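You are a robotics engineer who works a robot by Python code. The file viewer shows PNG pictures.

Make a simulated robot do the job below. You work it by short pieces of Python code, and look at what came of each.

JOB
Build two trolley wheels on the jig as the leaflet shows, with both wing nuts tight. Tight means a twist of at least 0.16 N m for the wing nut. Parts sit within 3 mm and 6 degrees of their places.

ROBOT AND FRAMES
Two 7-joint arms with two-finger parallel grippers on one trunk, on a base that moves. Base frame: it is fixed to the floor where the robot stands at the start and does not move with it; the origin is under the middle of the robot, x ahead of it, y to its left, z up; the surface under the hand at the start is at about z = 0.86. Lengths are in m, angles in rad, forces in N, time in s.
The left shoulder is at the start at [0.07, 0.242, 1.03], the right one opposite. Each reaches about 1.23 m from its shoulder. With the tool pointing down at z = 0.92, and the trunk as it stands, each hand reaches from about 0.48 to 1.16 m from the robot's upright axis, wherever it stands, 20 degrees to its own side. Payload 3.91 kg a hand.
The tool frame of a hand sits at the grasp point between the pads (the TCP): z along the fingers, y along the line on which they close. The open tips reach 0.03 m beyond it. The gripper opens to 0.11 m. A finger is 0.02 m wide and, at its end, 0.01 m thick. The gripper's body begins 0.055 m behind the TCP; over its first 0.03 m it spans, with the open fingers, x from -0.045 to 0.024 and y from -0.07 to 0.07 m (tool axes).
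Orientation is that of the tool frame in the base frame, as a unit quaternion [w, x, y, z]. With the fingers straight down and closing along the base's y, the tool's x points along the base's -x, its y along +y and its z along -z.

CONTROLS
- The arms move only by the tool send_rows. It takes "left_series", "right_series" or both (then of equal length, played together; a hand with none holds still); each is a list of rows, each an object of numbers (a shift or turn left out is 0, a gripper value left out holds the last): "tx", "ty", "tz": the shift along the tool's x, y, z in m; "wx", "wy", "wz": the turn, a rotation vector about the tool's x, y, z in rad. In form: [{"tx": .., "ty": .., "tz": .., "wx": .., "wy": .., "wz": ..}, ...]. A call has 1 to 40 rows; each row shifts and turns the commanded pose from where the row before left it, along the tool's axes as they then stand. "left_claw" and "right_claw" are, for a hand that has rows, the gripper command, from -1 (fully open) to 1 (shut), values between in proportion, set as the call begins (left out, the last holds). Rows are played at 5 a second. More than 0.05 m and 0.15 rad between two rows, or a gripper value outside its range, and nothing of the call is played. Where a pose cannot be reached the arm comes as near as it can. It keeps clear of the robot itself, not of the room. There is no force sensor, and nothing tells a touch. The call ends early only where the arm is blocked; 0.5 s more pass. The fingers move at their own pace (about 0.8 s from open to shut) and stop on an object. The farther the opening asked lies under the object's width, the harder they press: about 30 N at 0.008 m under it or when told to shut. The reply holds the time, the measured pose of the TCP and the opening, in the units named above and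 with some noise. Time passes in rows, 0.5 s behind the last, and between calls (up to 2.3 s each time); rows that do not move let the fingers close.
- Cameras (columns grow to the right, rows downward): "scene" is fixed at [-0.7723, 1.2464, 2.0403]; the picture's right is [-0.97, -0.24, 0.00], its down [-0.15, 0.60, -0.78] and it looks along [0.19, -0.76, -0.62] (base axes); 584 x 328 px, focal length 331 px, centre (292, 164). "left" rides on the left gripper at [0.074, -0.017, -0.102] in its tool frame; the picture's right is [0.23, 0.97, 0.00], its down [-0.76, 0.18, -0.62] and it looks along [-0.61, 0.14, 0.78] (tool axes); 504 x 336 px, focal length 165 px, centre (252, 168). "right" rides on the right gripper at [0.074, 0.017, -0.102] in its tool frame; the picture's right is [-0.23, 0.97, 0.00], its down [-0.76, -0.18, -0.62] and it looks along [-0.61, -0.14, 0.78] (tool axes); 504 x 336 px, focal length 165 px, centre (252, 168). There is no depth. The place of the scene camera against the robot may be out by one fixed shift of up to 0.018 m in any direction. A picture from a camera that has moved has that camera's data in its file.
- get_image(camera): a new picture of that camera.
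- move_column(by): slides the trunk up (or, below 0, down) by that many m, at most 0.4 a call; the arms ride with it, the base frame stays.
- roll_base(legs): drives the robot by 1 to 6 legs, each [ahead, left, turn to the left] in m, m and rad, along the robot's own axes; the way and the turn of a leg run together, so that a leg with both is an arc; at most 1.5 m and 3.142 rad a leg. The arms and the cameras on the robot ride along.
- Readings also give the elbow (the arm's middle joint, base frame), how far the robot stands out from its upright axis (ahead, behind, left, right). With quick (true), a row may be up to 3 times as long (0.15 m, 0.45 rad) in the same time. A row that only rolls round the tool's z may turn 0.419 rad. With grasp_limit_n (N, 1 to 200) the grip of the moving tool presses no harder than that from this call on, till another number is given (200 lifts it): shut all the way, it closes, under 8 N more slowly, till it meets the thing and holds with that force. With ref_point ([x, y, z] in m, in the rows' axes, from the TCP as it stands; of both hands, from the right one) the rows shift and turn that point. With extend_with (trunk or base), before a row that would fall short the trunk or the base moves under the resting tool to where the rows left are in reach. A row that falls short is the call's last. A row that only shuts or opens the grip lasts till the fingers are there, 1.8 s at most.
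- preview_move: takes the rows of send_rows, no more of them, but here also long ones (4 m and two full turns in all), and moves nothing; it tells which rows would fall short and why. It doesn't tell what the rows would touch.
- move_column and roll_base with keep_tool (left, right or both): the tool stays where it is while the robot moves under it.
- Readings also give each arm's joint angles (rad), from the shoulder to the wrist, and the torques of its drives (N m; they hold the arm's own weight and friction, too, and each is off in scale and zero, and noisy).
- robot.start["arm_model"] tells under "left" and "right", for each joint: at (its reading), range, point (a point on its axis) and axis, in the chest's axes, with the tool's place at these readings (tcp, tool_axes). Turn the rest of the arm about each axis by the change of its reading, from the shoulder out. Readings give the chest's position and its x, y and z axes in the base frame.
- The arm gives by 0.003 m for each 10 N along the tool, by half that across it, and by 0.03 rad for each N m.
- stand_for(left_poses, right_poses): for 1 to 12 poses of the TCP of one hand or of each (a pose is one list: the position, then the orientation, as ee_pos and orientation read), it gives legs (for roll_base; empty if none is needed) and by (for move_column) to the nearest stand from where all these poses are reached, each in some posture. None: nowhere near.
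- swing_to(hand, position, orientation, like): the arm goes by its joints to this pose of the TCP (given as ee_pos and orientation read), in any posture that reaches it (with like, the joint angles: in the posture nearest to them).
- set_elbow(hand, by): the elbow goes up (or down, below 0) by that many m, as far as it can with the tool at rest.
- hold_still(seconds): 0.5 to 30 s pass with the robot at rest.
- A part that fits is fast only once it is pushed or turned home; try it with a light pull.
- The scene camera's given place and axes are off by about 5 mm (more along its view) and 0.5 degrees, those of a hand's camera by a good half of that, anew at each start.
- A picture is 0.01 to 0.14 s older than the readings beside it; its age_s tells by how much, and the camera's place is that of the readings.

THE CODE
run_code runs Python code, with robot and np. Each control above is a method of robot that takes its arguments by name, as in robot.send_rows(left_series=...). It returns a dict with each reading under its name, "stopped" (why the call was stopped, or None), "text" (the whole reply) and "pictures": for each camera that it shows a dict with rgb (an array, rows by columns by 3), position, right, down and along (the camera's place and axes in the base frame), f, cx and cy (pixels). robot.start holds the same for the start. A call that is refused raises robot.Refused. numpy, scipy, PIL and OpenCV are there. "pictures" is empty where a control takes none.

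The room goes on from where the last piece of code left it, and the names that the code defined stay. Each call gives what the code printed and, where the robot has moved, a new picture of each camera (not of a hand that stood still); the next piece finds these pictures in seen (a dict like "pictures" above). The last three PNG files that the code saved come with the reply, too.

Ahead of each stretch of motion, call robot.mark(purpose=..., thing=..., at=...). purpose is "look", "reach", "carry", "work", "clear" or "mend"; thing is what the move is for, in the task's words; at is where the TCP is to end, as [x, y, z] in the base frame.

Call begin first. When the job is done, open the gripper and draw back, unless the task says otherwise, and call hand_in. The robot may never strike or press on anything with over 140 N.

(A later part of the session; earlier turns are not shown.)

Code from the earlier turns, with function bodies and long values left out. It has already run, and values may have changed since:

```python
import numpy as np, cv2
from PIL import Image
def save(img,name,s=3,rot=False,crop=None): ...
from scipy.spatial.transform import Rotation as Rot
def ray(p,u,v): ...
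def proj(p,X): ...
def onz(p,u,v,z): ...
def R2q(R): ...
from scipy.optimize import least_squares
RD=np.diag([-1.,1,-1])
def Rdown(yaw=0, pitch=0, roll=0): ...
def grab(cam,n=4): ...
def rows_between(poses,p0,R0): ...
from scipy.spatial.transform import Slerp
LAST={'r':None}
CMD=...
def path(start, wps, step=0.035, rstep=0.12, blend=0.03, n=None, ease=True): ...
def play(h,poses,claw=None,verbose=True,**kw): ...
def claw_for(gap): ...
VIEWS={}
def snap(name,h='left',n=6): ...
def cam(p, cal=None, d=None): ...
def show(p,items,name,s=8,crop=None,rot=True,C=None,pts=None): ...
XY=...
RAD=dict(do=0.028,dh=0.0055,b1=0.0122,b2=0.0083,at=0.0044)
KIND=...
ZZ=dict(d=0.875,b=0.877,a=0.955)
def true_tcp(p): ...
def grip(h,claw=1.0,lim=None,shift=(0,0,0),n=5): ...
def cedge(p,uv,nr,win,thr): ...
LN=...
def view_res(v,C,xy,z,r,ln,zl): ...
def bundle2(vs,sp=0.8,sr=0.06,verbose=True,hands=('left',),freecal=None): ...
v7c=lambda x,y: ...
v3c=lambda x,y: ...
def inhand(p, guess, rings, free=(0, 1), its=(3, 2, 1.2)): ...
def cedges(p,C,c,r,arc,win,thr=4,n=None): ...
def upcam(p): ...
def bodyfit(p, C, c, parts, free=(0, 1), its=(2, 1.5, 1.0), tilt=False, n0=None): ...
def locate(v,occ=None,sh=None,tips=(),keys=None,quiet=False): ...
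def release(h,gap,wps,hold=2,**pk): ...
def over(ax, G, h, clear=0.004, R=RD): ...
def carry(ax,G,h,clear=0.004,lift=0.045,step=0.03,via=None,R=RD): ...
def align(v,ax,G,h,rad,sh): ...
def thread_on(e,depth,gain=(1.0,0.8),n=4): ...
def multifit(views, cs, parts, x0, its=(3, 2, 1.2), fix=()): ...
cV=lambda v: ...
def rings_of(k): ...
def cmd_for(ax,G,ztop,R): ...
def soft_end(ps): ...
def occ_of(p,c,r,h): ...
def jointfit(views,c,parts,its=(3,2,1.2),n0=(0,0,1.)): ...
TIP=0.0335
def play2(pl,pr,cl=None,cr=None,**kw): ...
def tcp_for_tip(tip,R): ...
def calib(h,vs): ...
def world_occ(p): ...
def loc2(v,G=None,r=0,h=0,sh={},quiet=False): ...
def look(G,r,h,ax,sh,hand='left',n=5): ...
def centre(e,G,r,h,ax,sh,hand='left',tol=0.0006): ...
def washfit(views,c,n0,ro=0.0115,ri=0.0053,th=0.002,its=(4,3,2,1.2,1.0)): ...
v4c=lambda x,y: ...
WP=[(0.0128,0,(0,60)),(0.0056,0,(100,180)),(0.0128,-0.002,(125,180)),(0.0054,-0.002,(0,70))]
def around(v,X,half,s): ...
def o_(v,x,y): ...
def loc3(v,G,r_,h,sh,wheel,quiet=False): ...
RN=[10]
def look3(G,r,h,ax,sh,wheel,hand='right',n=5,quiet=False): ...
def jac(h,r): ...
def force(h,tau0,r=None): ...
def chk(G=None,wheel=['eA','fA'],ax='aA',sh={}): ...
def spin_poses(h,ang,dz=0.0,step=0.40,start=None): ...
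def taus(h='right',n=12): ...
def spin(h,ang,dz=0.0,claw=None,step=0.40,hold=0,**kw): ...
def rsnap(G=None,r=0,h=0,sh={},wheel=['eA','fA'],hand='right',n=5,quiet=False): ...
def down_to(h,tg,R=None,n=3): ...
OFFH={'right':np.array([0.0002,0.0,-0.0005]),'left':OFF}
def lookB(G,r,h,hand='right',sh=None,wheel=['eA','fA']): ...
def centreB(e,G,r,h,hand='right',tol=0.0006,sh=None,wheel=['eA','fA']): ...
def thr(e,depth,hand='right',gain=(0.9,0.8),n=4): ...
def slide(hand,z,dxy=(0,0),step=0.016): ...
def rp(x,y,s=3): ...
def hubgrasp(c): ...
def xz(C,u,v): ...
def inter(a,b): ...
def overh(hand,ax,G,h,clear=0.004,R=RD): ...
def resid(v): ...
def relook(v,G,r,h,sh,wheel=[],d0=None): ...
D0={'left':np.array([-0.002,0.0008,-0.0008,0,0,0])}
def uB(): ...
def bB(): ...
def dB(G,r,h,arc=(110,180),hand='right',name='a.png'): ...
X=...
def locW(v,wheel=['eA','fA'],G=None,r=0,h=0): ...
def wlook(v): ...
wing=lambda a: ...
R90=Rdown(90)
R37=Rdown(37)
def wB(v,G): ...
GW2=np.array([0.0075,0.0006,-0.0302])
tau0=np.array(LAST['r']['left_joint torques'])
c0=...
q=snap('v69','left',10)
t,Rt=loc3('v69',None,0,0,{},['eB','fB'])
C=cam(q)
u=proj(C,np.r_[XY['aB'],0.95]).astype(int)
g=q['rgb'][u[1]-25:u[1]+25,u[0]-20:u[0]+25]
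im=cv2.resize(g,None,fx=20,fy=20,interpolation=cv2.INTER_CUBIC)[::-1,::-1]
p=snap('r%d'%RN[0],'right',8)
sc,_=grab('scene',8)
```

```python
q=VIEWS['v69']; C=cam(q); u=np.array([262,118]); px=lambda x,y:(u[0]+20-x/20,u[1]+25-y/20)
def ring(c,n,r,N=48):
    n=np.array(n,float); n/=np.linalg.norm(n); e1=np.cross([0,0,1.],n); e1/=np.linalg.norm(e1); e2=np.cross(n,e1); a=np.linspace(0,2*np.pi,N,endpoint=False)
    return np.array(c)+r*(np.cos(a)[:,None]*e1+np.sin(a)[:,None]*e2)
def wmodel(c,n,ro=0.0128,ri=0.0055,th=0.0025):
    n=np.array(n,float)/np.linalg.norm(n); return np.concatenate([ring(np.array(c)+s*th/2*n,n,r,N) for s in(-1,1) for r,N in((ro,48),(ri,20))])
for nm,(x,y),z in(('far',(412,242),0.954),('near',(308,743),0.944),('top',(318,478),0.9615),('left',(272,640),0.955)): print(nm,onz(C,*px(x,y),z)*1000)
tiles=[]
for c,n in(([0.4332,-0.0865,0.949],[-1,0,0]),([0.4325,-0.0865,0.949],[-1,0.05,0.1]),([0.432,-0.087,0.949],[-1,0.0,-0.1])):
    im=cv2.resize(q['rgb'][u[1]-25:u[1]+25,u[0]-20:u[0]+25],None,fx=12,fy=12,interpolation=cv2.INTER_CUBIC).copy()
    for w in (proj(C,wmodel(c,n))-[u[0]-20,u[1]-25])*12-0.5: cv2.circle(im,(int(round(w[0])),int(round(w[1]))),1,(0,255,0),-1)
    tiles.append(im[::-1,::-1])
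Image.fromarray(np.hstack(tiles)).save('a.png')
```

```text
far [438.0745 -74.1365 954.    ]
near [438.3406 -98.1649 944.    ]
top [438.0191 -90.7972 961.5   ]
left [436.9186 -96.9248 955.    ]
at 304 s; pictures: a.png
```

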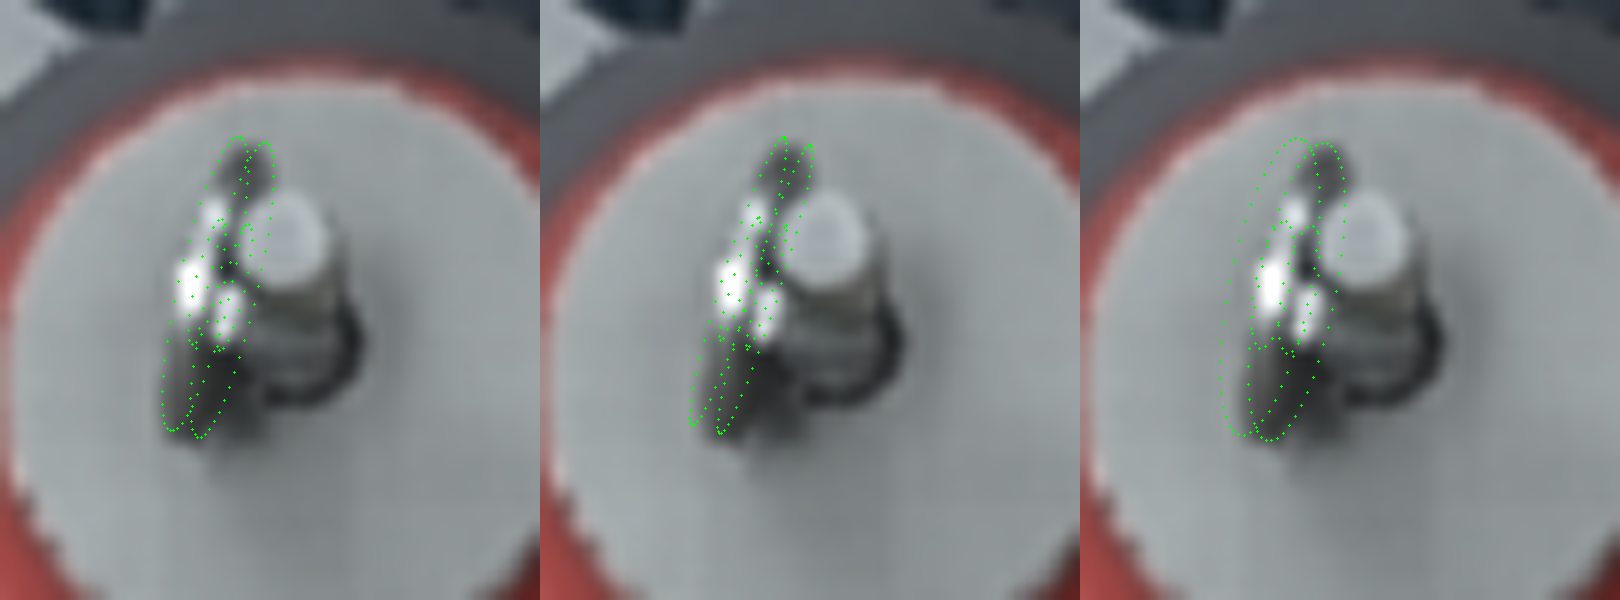

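```python
R50=Rdown(0,50); Rm40=Rdown(0,-40); cW=np.array([0.4332,-0.0870,0.949]); GW3=np.array([-0.0019,0,-0.0291])
OFFH['left']=np.array([0.0005,0.002,0.003])
gW=cW-R50@RD@GW3-OFFH['left']; preW=gW-0.028*R50[:,2]; print(gW,preW)
c0,R0=CMD['left']; sl=Slerp([0,1],Rot.from_matrix([R0,R50]))
pl=soft_end(path(CMD['left'],[(np.array([0.40,-0.085,1.008]),sl(0.75).as_matrix()),(preW,R50)],step=0.015,rstep=0.14,blend=0.015))
pr=path(CMD['right'],[(np.array([0.62,-0.295,0.98]),R37)],step=0.02); prr=pr+[pr[-1]]*(len(pl)-len(pr))
for pos,R in pl:
    tips=np.array([pos+OFFH['left']+R@[a*0.01,b*y,TIP] for a in(-1,1) for b in(-1,1) for y in(0.019,0.03)]); print(((tips[:,2].min()-0.9626)*1000).round(0),(np.linalg.norm(tips-[0.436,-0.087,0.9626],axis=1).min()*1000).round(0),end=' | ')
more=path(pl[-1],[(gW,R50),(gW+[-0.004,0,0.03],R50),(np.array([0.46,-0.088,0.995]),Rm40),(np.array([0.46,-0.088,0.97]),Rm40)],step=0.04,rstep=0.3)
pv=robot.preview_move(left_series=rows_between(pl+more,*CMD['left']),right_series=rows_between(prr+[prr[-1]]*len(more),*CMD['right']))['text']; print(len(pl),pv)
if pv.startswith('every'):
    robot.mark(purpose='mend',thing='washer',at=[float(x) for x in gW])
    play2(pl,pr,claw_for(0.039),None)
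    q=snap('v70','left',6); save(q['rgb'],'a.png',s=3,rot=True)
```

```text
[ 0.4116 -0.089   0.9662] [ 0.3902 -0.089   0.9842]
16.0 19.0 | 14.0 21.0 | 12.0 23.0 | 11.0 24.0 | 10.0 22.0 | 10.0 20.0 | 10.0 20.0 | 10.0 21.0 | 9.0 22.0 | 8.0 24.0 | 6.0 25.0 | 3.0 25.0 | -2.0 25.0 | -4.0 26.0 | -5.0 25.0 | 15 every row is in reach
left t 307.6 n 15 stop None pos [ 0.3901 -0.0854  0.9863] err mm [-0.1  3.6  2.1] rot [-0.01 -0.05 -0.26] gap 0.0395
right t 307.6 n 15 stop None pos [ 0.6231 -0.2969  0.9774] err mm [ 3.1 -1.9 -2.6] rot [-0.36 -0.   -0.17] gap 0.019
at 308 s; pictures: scene, right, left, a.png
```

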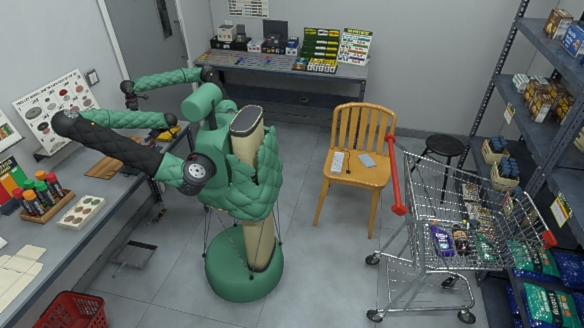

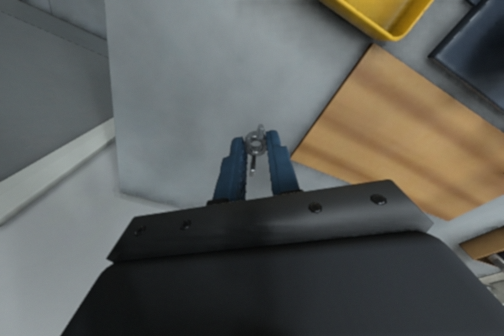

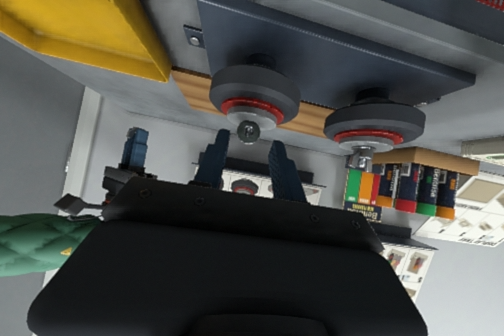

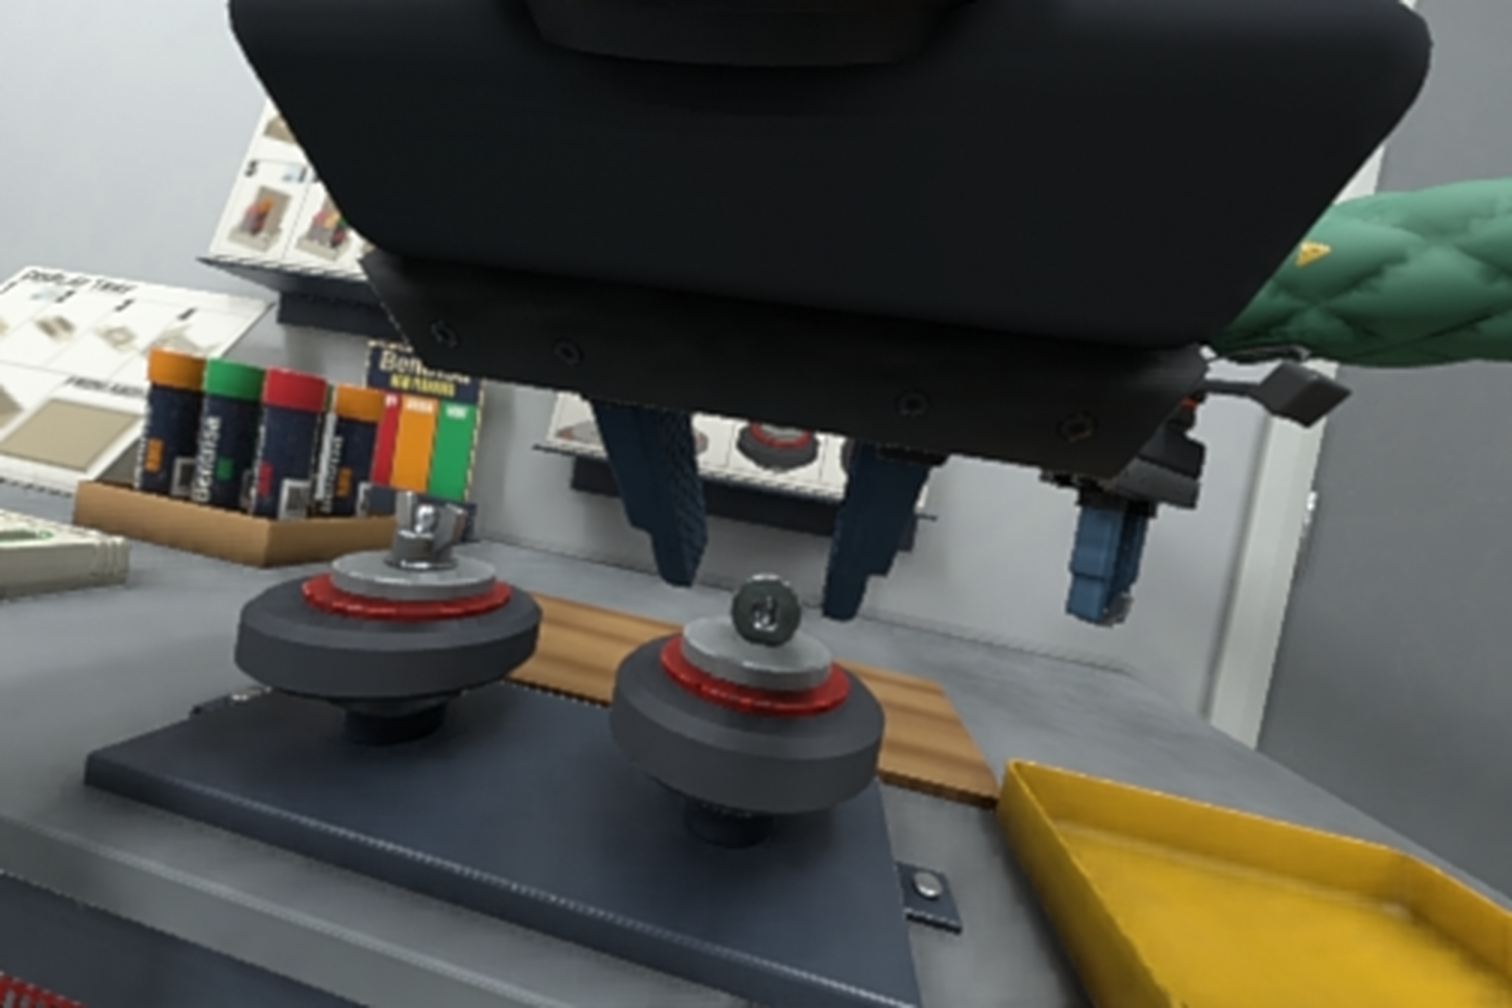

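```python
def sideW(v,d0=(-0.002,0.0008,-0.0008)):
    D0['left']=np.r_[d0,0,0,0]; keep={k:LN.pop(k) for k in ('pf',)}
    try: t,Rt=loc3(v,None,0,0,{},[]); resid(v)
    finally: LN.update(keep)
    q=VIEWS[v]; C=cam(q); c=np.array([0.432,-0.087,0.949]); n=np.array([-1,0,0.0])
    for w in (3,2,1.2):
        P=ring(c,n,0.0128,70); uv=proj(C,P); nr=uv-proj(C,c); nr/=np.linalg.norm(nr,axis=1)[:,None]; m=abs(P[:,2]-c[2])<0.0105; m|=P[:,2]<c[2]
        E=cedge(q,uv[m],nr[m],w,5)
        X=np.array([(lambda o,d:o+d*(0.432-o[0])/d[0])(*ray(C,a,b)) for a,b in E])
        s=least_squares(lambda x:(np.hypot(X[:,1]-x[0],X[:,2]-x[1])-x[2])*1000,[c[1],c[2],0.0128],loss='cauchy',f_scale=0.2); c[1:]=s.x[:2]
    print('washer',c*1000,'r',s.x[2]*1000,len(E))
    cd,n_,Es,m=bodyfit(q,C,np.r_[XY['eB'],0.9367],[(0.0279,-0.0072,(100,180)),(0.0279,0,(50,80))],its=(2,1.5,1.0),free=(1,2)); print('disc',cd*1000,m)
    cc=c+[0.00125,0,0]; print('rel in tool',RD@Rt.T@(cc-t)*1000)
    u=proj(C,c).astype(int); tips=np.array([t+Rt@np.array([a*0.01,b*LAST['r']['left_finger_gap']/2,TIP]) for a in(-1,1) for b in(-1,1)])
    show(q,[(cd,0.0279),(cd-[0,0,0.0072],0.0279)],'a.png',s=11,crop=(u[0]-45,u[1]-45,u[0]+45,u[1]+35),pts=np.r_[proj(C,ring(c,n,0.0128)),proj(C,tips)])
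    return t,Rt,cc
t,Rt,cc=sideW('v70')
```

```text
v70 tcp [387.22 -87.32 985.15] -cmd [-2.96  1.68  0.99] rot [ 0.13  0.06 -0.36] d [-1.78 -0.66 -2.38] [-0.03 -0.06  0.  ] sd [0.17 0.3  0.29] rms 0.36 ['bf', 'pl', 'pr', 'pn', 'br']
v70 {'bf': (25, -0.14, 0.16), 'pl': (12, -0.01, 0.18), 'pr': (22, -0.07, 0.24), 'pn': (104, 0.02, 0.12), 'br': (18, 0.03, 0.21)}
washer [432.     -89.0894 949.5937] r 12.471899408396238 54
disc [439.3371 -87.497  937.9207] 0.1364104652023837
rel in tool [  2.4256  -1.5629 -58.1216]
at 308 s; pictures: a.png
```

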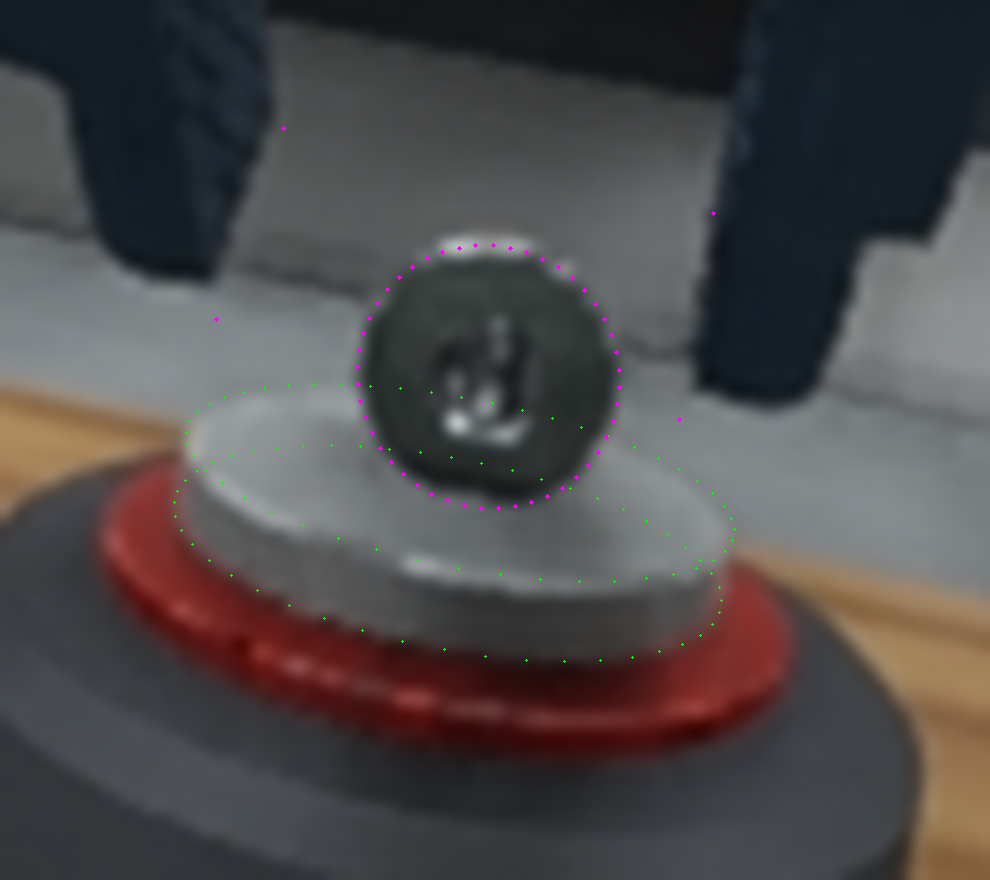

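```python
import inspect
print(CMD, WP, GW3, OFFH, XY['aB'], XY['eB'], ZZ)
p=snap('v71','left',6)
t,Rt,cc=sideW('v71')
save(p['rgb'],'b.png',s=3,rot=True)
```

```text
{'left': (array([ 0.3902, -0.089 ,  0.9842]), array([[-0.6428, -0.    ,  0.766 ],
       [-0.    ,  1.    ,  0.    ],
       [-0.766 , -0.    , -0.6428]])), 'right': (array([ 0.62 , -0.295,  0.98 ]), array([[-0.7986, -0.6018,  0.    ],
       [-0.6018,  0.7986,  0.    ],
       [-0.    ,  0.    , -1.    ]]))} [(0.0128, 0, (0, 60)), (0.0056, 0, (100, 180)), (0.0128, -0.002, (125, 180)), (0.0054, -0.002, (0, 70))] [-0.0019  0.     -0.0291] {'right': array([ 0.0011,  0.0006, -0.002 ]), 'left': array([0.0005, 0.002 , 0.003 ])} (0.4394, -0.0864) (np.float64(0.43933713433769955), np.float64(-0.08606663821046559)) {'d': np.float64(0.8729124471755768), 'b': np.float64(0.8745759586355045), 'a': np.float64(0.9623634948981628), 'u': np.float64(0.8726452522197988), 's': np.float64(0.8810111164585709), 'e': 0.9367, 'f': 0.9273}
v71 tcp [387.18 -87.32 985.19] -cmd [-3.    1.68  1.03] rot [ 0.13  0.06 -0.36] d [-1.81 -0.65 -2.33] [-0.03 -0.06 -0.  ] sd [0.17 0.31 0.29] rms 0.34 ['bf', 'pl', 'pr', 'pn', 'br']
v71 {'bf': (25, -0.16, 0.16), 'pl': (11, -0.02, 0.06), 'pr': (22, -0.07, 0.23), 'pn': (104, 0.03, 0.12), 'br': (18, 0.01, 0.2)}
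washer [432.     -89.0934 949.6146] r 12.469266637262885 54
disc [439.3371 -87.4816 937.9557] 0.13672421885339603
rel in tool [  2.4347  -1.5662 -58.1596]
at 308 s; pictures: a.png, b.png
```

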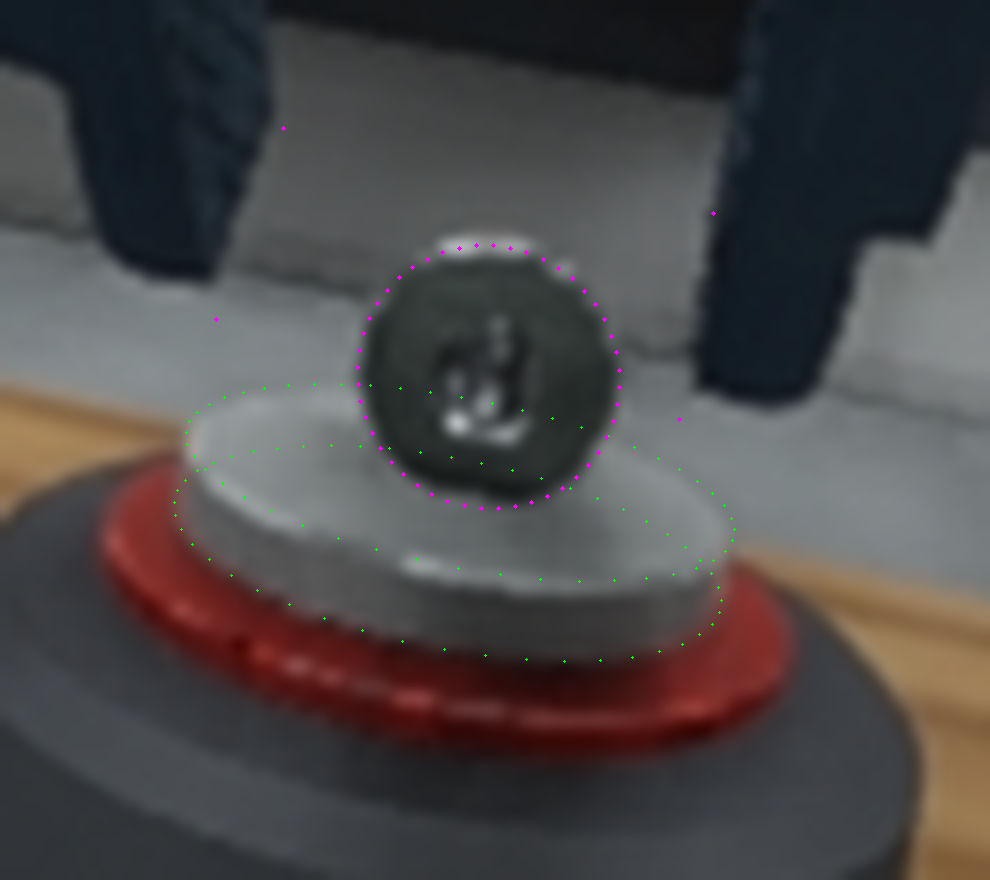

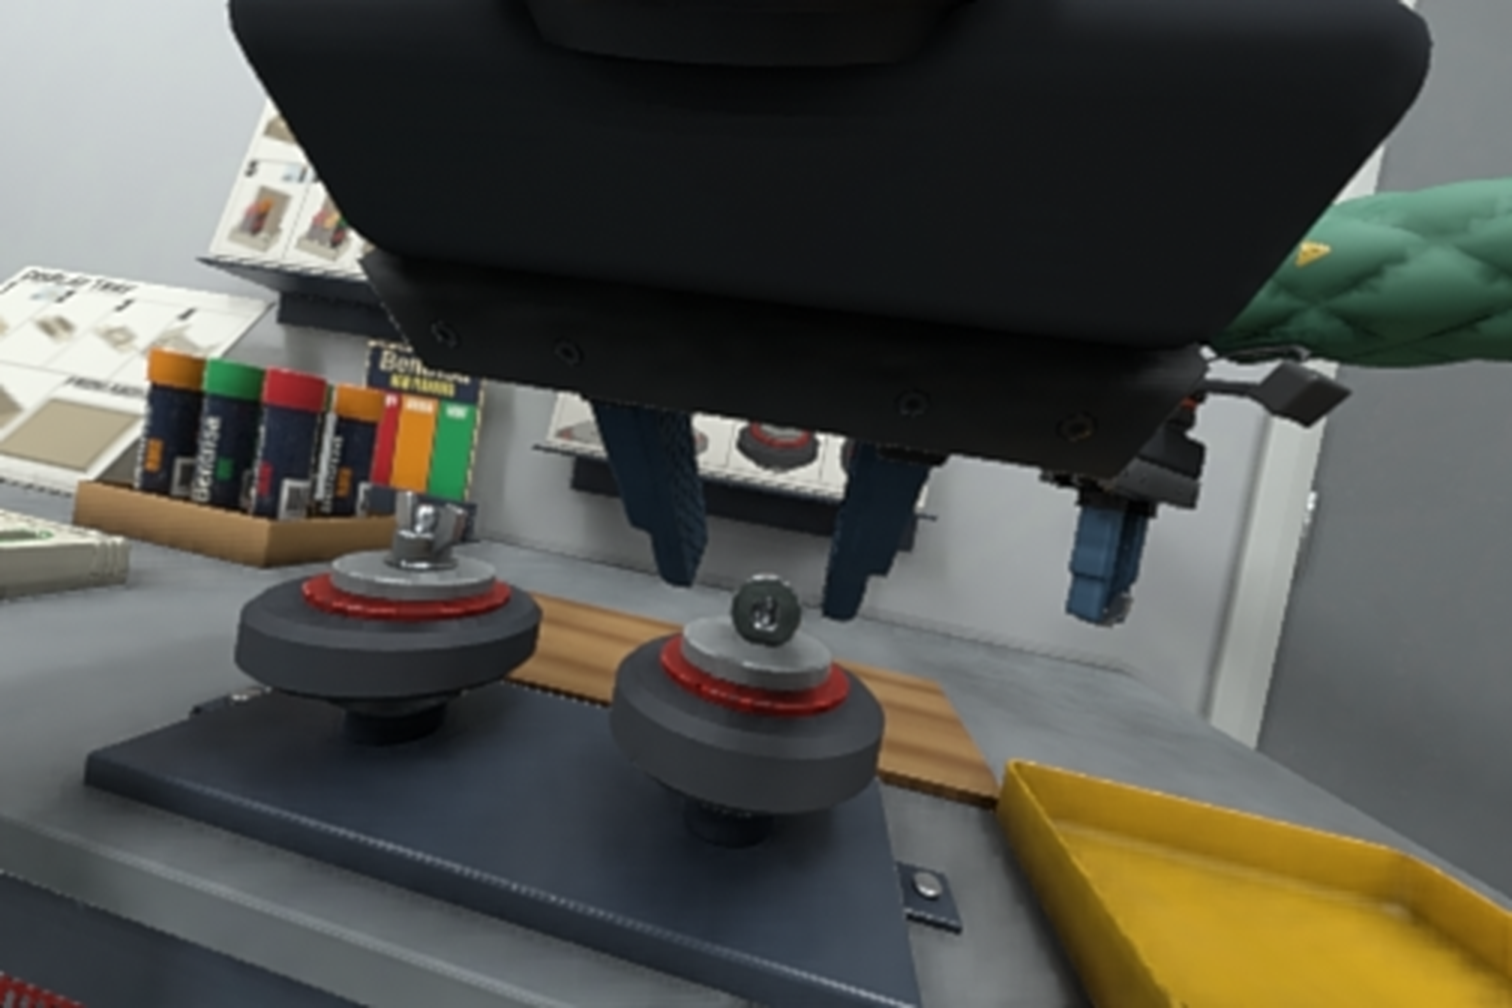

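```python
rel=RD@Rt.T@(cc-t); d=Rt@RD@(rel-GW3); print(d*1000)
tg=CMD['left'][0]+d+np.array([0,0,0.0005])
robot.mark(purpose='mend',thing='washer',at=[float(x) for x in tg])
r=down_to('left',tg,n=4)
p=snap('v72','left',6)
t,Rt,cc=sideW('v72')
print(r['left_joint torques'])
```

```text
[ 25.0199  -1.6891 -15.3902]
left t 308.8 n 4 stop None pos [ 0.4158 -0.0895  0.9725] err mm [0.6 1.2 3.2] rot [-0.01 -0.05 -0.26] gap 0.0395
v72 tcp [412.65 -89.55 971.16] -cmd [-2.55  1.14  1.89] rot [ 0.09  0.05 -0.32] d [-2.74  0.05 -3.07] [-0.03 -0.01 -0.02] sd [0.14 0.27 0.24] rms 0.42 ['bf', 'pl', 'pr', 'pn', 'br']
v72 {'bf': (25, -0.02, 0.14), 'pl': (13, -0.04, 0.17), 'pr': (23, 0.02, 0.24), 'pn': (78, 0.0, 0.1), 'br': (21, -0.05, 0.2)}
washer [432.     -89.3913 949.3423] r 12.550286628170948 54
disc [439.3371 -87.6655 937.7295] 0.16568996337912173
rel in tool [ -3.4448   0.2371 -29.8119]
[38.75, 1.53, 10.34, -5.42, -0.41, 0.61, 0.01]
at 309 s; pictures: scene, left, a.png
```

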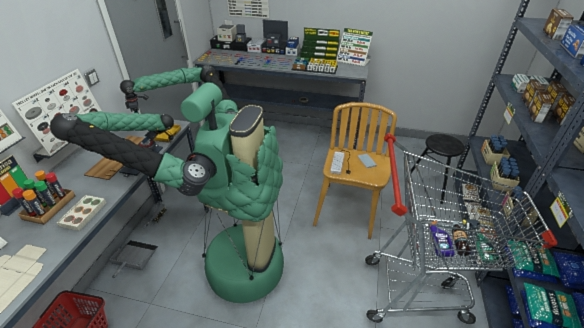

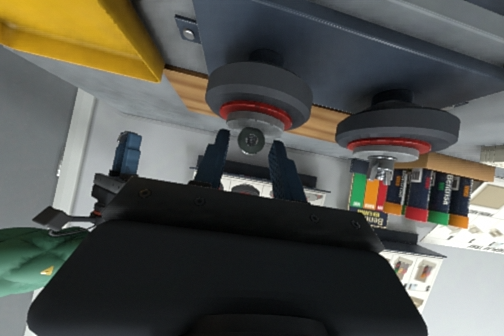

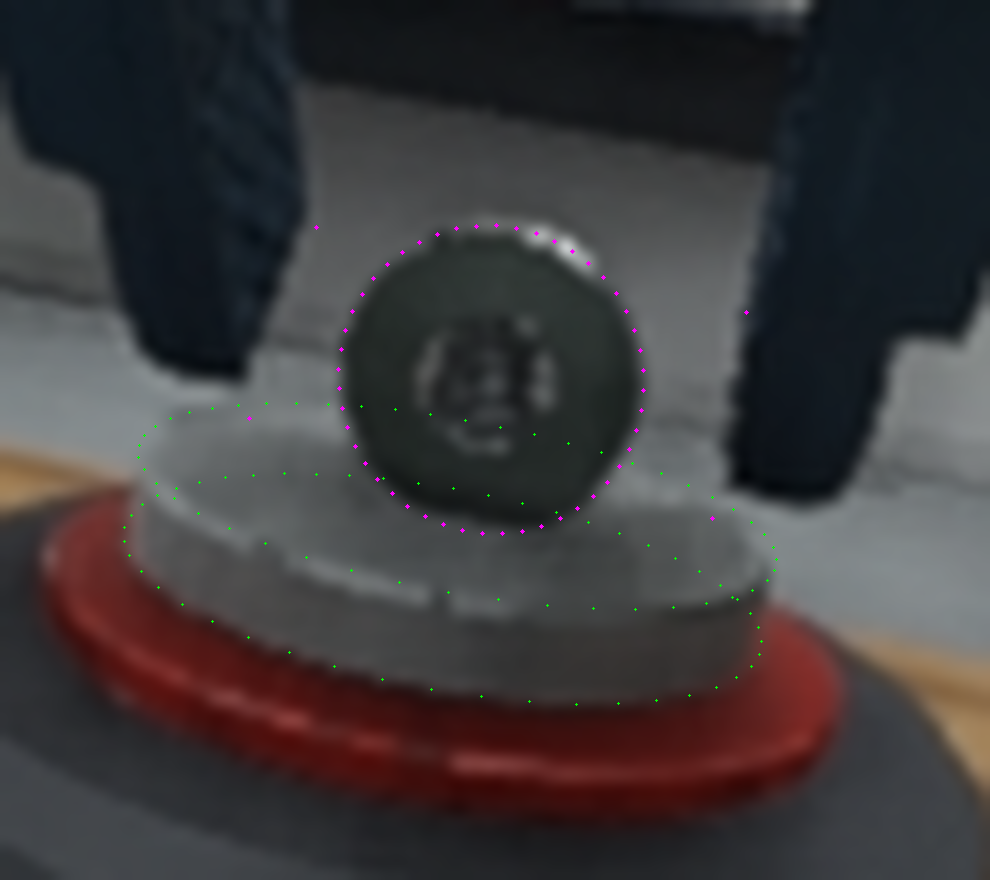

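```python
tg=CMD['left'][0]+np.array([0.0016,0.0001,-0.0021])
r=down_to('left',tg,n=2)
p=snap('v73','left',6)
t,Rt,cc=sideW('v73')
print(r['left_joint torques'])
```

```text
left t 309.8 n 2 stop None pos [ 0.4158 -0.0902  0.9694] err mm [-1.   0.4  2.2] rot [-0.01 -0.05 -0.26] gap 0.0395
v73 tcp [413.77 -88.87 968.86] -cmd [-3.03  1.72  1.69] rot [ 0.08  0.1  -0.32] d [-1.51  0.52 -2.88] [-0.03 -0.03 -0.02] sd [0.15 0.28 0.24] rms 0.38 ['bf', 'pl', 'pr', 'pn', 'br']
v73 {'bf': (23, -0.05, 0.15), 'pl': (14, 0.0, 0.17), 'pr': (24, 0.02, 0.25), 'pn': (79, -0.01, 0.11), 'br': (19, -0.05, 0.19)}
washer [432.     -89.3902 949.3221] r 12.60565074655833 54
disc [439.3371 -87.7879 937.7368] 0.13504131721159468
rel in tool [ -2.3953  -0.4407 -27.4897]
[38.77, 1.43, 10.45, -5.24, -0.32, 0.76, 0.07]
at 310 s; pictures: scene, a.png
```

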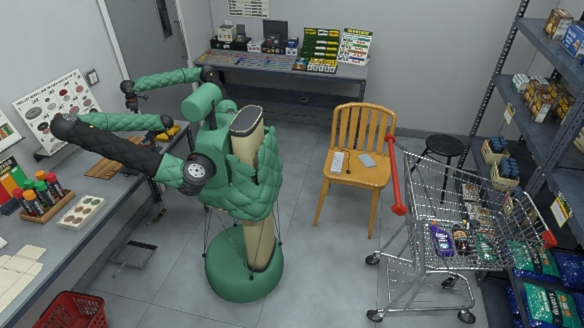

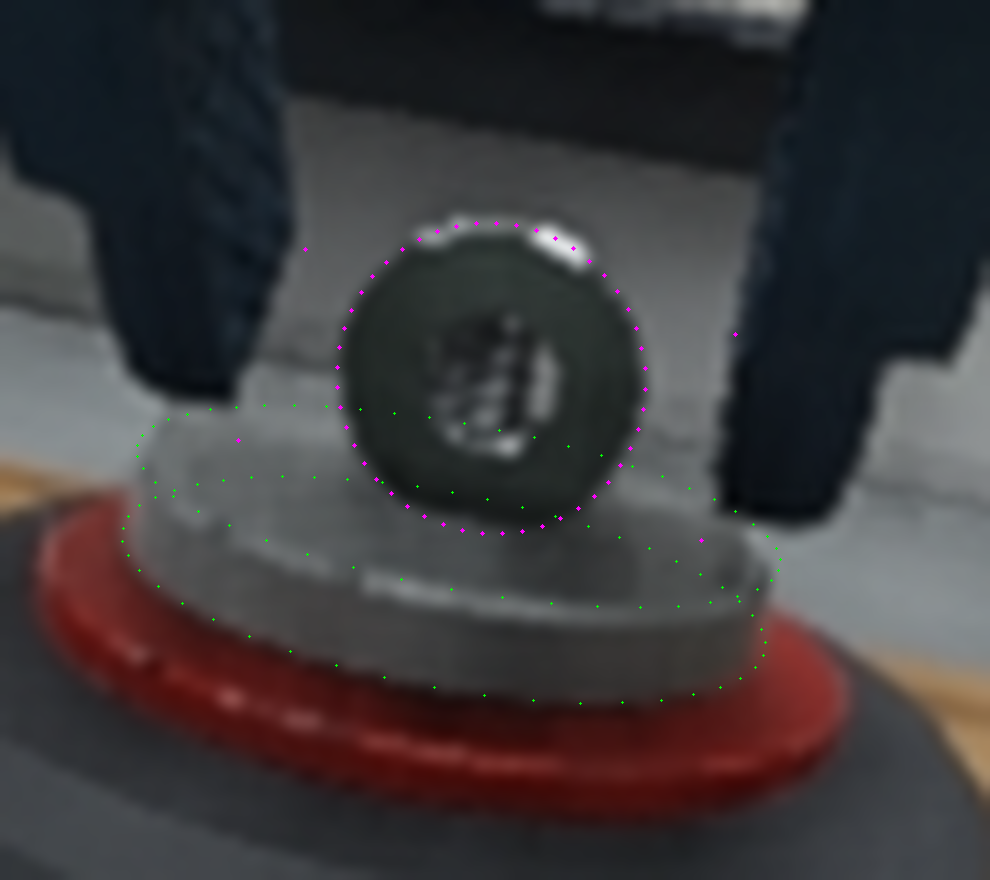

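```python
r=grip('left',1.0,lim=25,n=4)
p=snap('v74','left',6)
try: t,Rt,cc=sideW('v74')
except Exception as ex: print(ex); save(p['rgb'],'a.png',s=11,rot=True,crop=(205,95,295,175))
print(r['left_joint torques'], p['gap'])
```

```text
left t 311.4 n 4 stop None pos [ 0.4155 -0.0905  0.9695] err mm [-1.3  0.1  2.3] rot [ 0.05  0.1  -0.1 ] gap 0.0233
v74 tcp [413.41 -89.4  968.75] -cmd [-3.39  1.18  1.59] rot [ 0.08  0.23 -0.34] d [-1.85 -0.56 -2.29] [-0.06 -0.03 -0.01] sd [0.15 0.28 0.25] rms 0.36 ['bf', 'pl', 'pr', 'pn', 'br']
v74 {'bf': (20, -0.04, 0.12), 'pl': (13, -0.02, 0.2), 'pr': (22, 0.01, 0.17), 'pn': (81, 0.02, 0.11), 'br': (19, -0.03, 0.19)}
washer [432.     -89.0466 949.0272] r 12.417490898118782 32
disc [439.3371 -88.4689 937.5664] 0.1475956708398941
rel in tool [ -2.2507   0.449  -27.8834]
[39.05, 1.1, 10.07, -5.11, -0.36, 0.53, 0.04] 0.0233
at 311 s; pictures: scene, left, a.png
```

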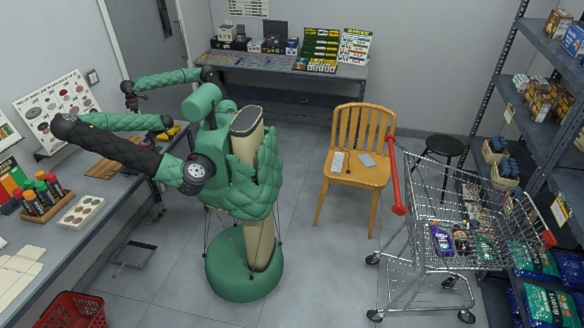

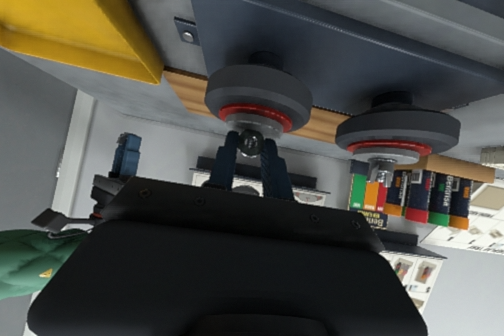

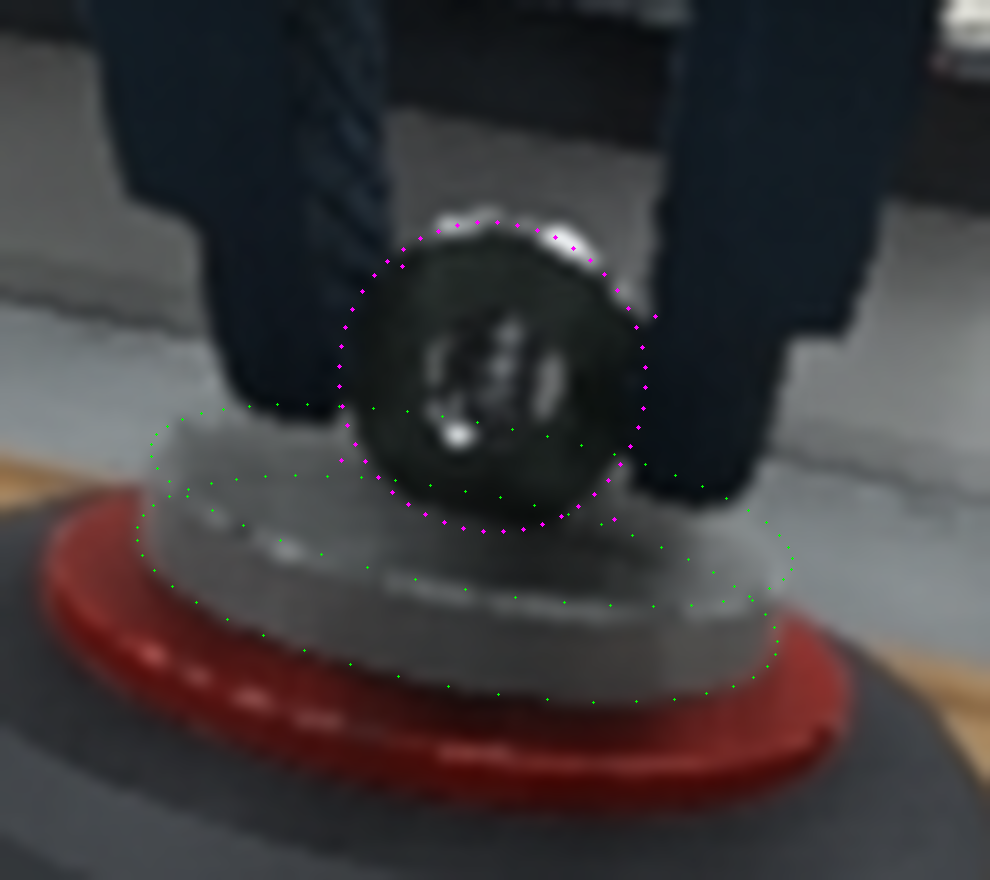

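```python
GW3=np.array([-0.0023,0,-0.0277])
Rm40=Rdown(0,-40); R50=Rdown(0,50)
c0,R0=CMD['left']; w0=c0+R0@RD@GW3; print(w0)
wend=np.r_[XY['aB'],0.9624+0.012]-np.array([0.0,0.0015,0.002])
wp=path((w0,R0),[(w0+[-0.004,0,0.016],R0),(w0+[-0.003,0,0.036],Rdown(0,35)),(np.r_[wend[0],wend[1],0.986],Rdown(0,-25)),(wend,Rm40)],step=0.02,rstep=0.12,blend=0.008)
ps=[(w-R@RD@GW3,R) for w,R in wp]
for (w,R),(p_,_) in zip(wp,ps): print((w*1000).round(1),(p_*1000).round(1),np.degrees(np.arctan2(R[0,2],-R[2,2])).round(1))
rows=rows_between(ps,*CMD['left']); pr=robot.preview_move(left_series=rows); print(pr['text'])
```

```text
[ 0.4365 -0.0906  0.9476]
[434.1 -90.6 957.3] [414.4 -90.6 976.9] 50.0
[432.9 -90.6 969.6] [414.9 -90.6 990.8] 45.1
[433.2 -90.6 976.8] [ 417.9  -90.6 1000. ] 38.2
[433.5 -90.5 979.4] [ 421.1  -90.5 1004.2] 31.4
[434.  -90.3 981.5] [ 424.6  -90.3 1007.6] 24.6
[434.7 -90.  983.1] [ 428.5  -90.  1010.2] 17.7
[435.6 -89.6 984.2] [ 432.6  -89.6 1011.9] 10.9
[436.6 -89.2 984.9] [ 436.9  -89.2 1012.6] 4.1
[437.6 -88.7 985. ] [ 441.2  -88.7 1012.5] -2.8
[438.3 -88.4 984.5] [ 445.2  -88.4 1011.5] -9.6
[438.9 -88.1 983.6] [ 448.9  -88.1 1009.5] -16.4
[439.2 -88.  982.1] [ 452.3  -88.  1006.6] -23.3
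[439.4 -87.9 980. ] [ 455.3  -87.9 1002.9] -30.1
[439.4 -87.9 975.2] [457.9 -87.9 996. ] -36.9
[439.4 -87.9 972.4] [459.  -87.9 992.1] -40.0
every row is in reach
at 311 s; pictures: scene
```

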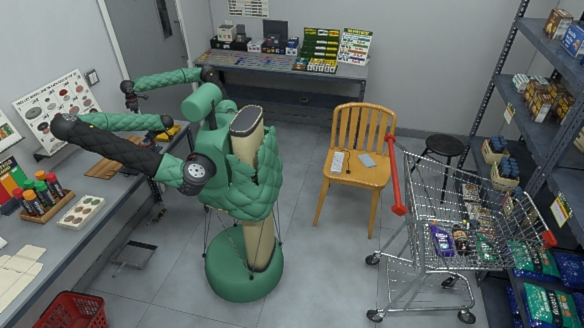

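```python
robot.mark(purpose='mend',thing='washer',at=[float(x) for x in ps[-1][0]])
r=play('left',ps,1.0)
p=snap('v75','left',6); print(r['left_joint angles'],r['left_joint torques'])
save(p['rgb'],'b.png',s=3,rot=True)
```

```text
left t 315.1 n 15 stop None pos [ 0.4564 -0.086   0.9964] err mm [-2.6  1.9  4.3] rot [-0.15 -0.01 -0.07] gap 0.0233
[1.778, 0.368, -1.597, 1.785, -0.686, 1.676, -1.693] [49.89, -1.29, 15.99, -2.51, 0.88, 0.39, 0.13]
at 315 s; pictures: scene, left, b.png
```

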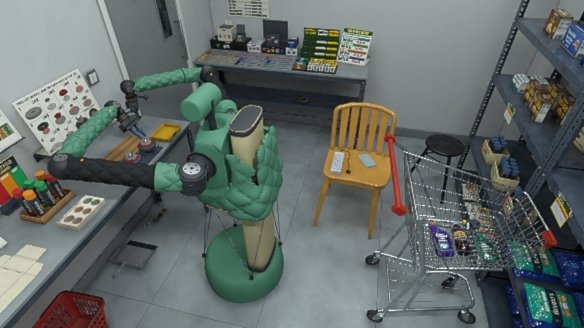

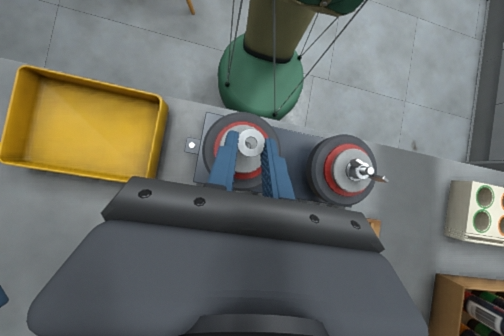

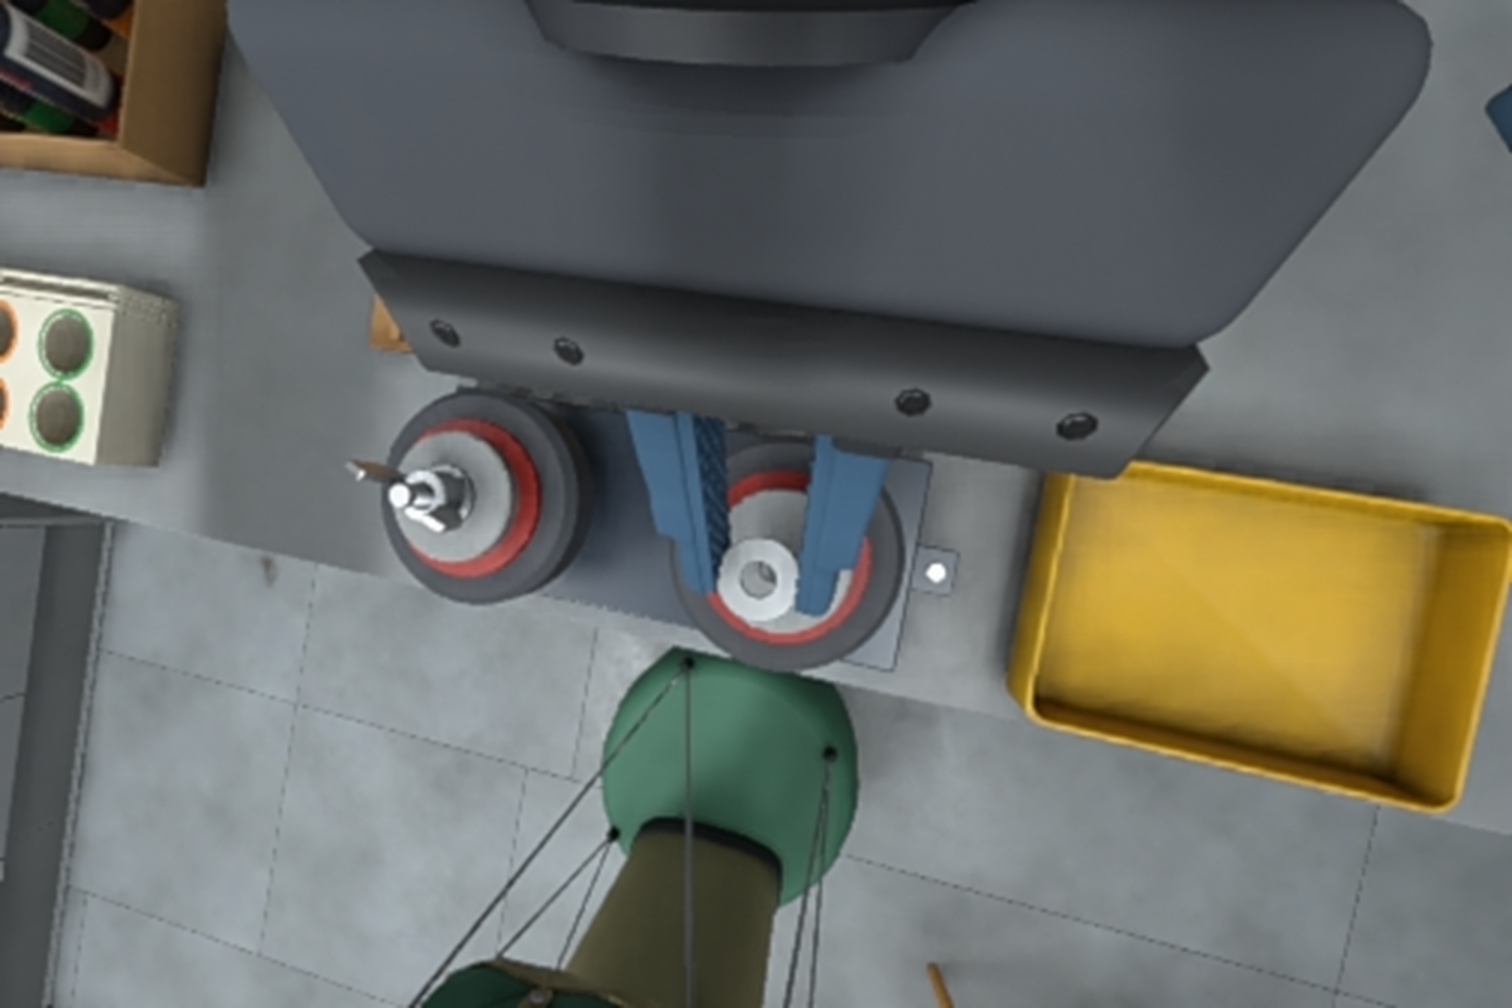

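```python
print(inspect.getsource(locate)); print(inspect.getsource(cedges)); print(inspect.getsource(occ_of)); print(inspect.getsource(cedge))
p=VIEWS['v75']; p['d']=np.zeros(6); C=cam(p); t,Rt=true_tcp(p); w=t+Rt@RD@GW3; print(w,C['position'])
X=np.r_[XY['aB'],ZZ['a']]; u=proj(C,X).astype(int)
show(p,[(w+[0,0,0.00125],0.0128),(w+[0,0,0.00125],0.0056),(X,0.0044),(np.r_[XY['eB'],ZZ['e']],RAD['ed']),(np.r_[XY['fB'],ZZ['f']],RAD[KIND['f'][0][0]])],'a.png',s=12,crop=(u[0]-45,u[1]-40,u[0]+40,u[1]+42))
print(KIND,RAD)
```

```text
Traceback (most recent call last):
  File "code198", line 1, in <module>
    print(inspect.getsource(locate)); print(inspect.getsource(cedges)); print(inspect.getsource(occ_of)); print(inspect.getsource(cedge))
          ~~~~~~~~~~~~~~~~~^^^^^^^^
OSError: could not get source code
at 315 s; pictures: none, as the robot has not moved
```

```python
p=VIEWS['v75']; p['d']=np.zeros(6); C=cam(p); t,Rt=true_tcp(p); w=t+Rt@RD@GW3; print(w,C['position'])
X=np.r_[XY['aB'],ZZ['a']]; u=proj(C,X).astype(int)
show(p,[(w+[0,0,0.00125],0.0128),(w+[0,0,0.00125],0.0056),(X,0.0044),(np.r_[XY['eB'],ZZ['e']],RAD['ed']),(np.r_[XY['fB'],ZZ['f']],RAD[KIND['f'][0][0]])],'a.png',s=12,crop=(u[0]-45,u[1]-40,u[0]+40,u[1]+42))
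print(KIND,RAD)
```

```text
(v, occ=None, sh=None, tips=(), keys=None, quiet=False)
[ 0.4372 -0.0865  0.9774] [ 0.4655 -0.102   1.1266]
{'d': [('do', 1, 'b', (0, 100)), ('dh', -1, 'g', (0, 180))], 'b': [('b1', -1, 'g', (0, 180)), ('b2', 1, 'g', (0, 180))], 'a': [('at', 1, 'g', (0, 100))], 'u': [('uf', 1, 'r', (0, 90)), ('up', -1, 'R', (0, 180))], 's': [('so', 1, 'b', (0, 90)), ('si', -1, 'g', (0, 180))], 't': [('ti', -1, 'g', (0, 180))], 'e': [('ed', 1, 'G', (0, 180))], 'f': [('fr', 1, 'r', (0, 180))]} {'do': np.float64(0.027756369102276128), 'dh': np.float64(0.0052062570183240686), 'b1': np.float64(0.012110781742151444), 'b2': np.float64(0.008247650674366296), 'at': np.float64(0.004367123336864148), 'sh': np.float64(0.004621421465440522), 'uf': np.float64(0.03463852518765978), 'up': np.float64(0.015101852042318311), 'so': 0.0078, 'si': 0.0053, 'ed': 0.0279, 'fr': 0.0349}
at 315 s; pictures: a.png
```

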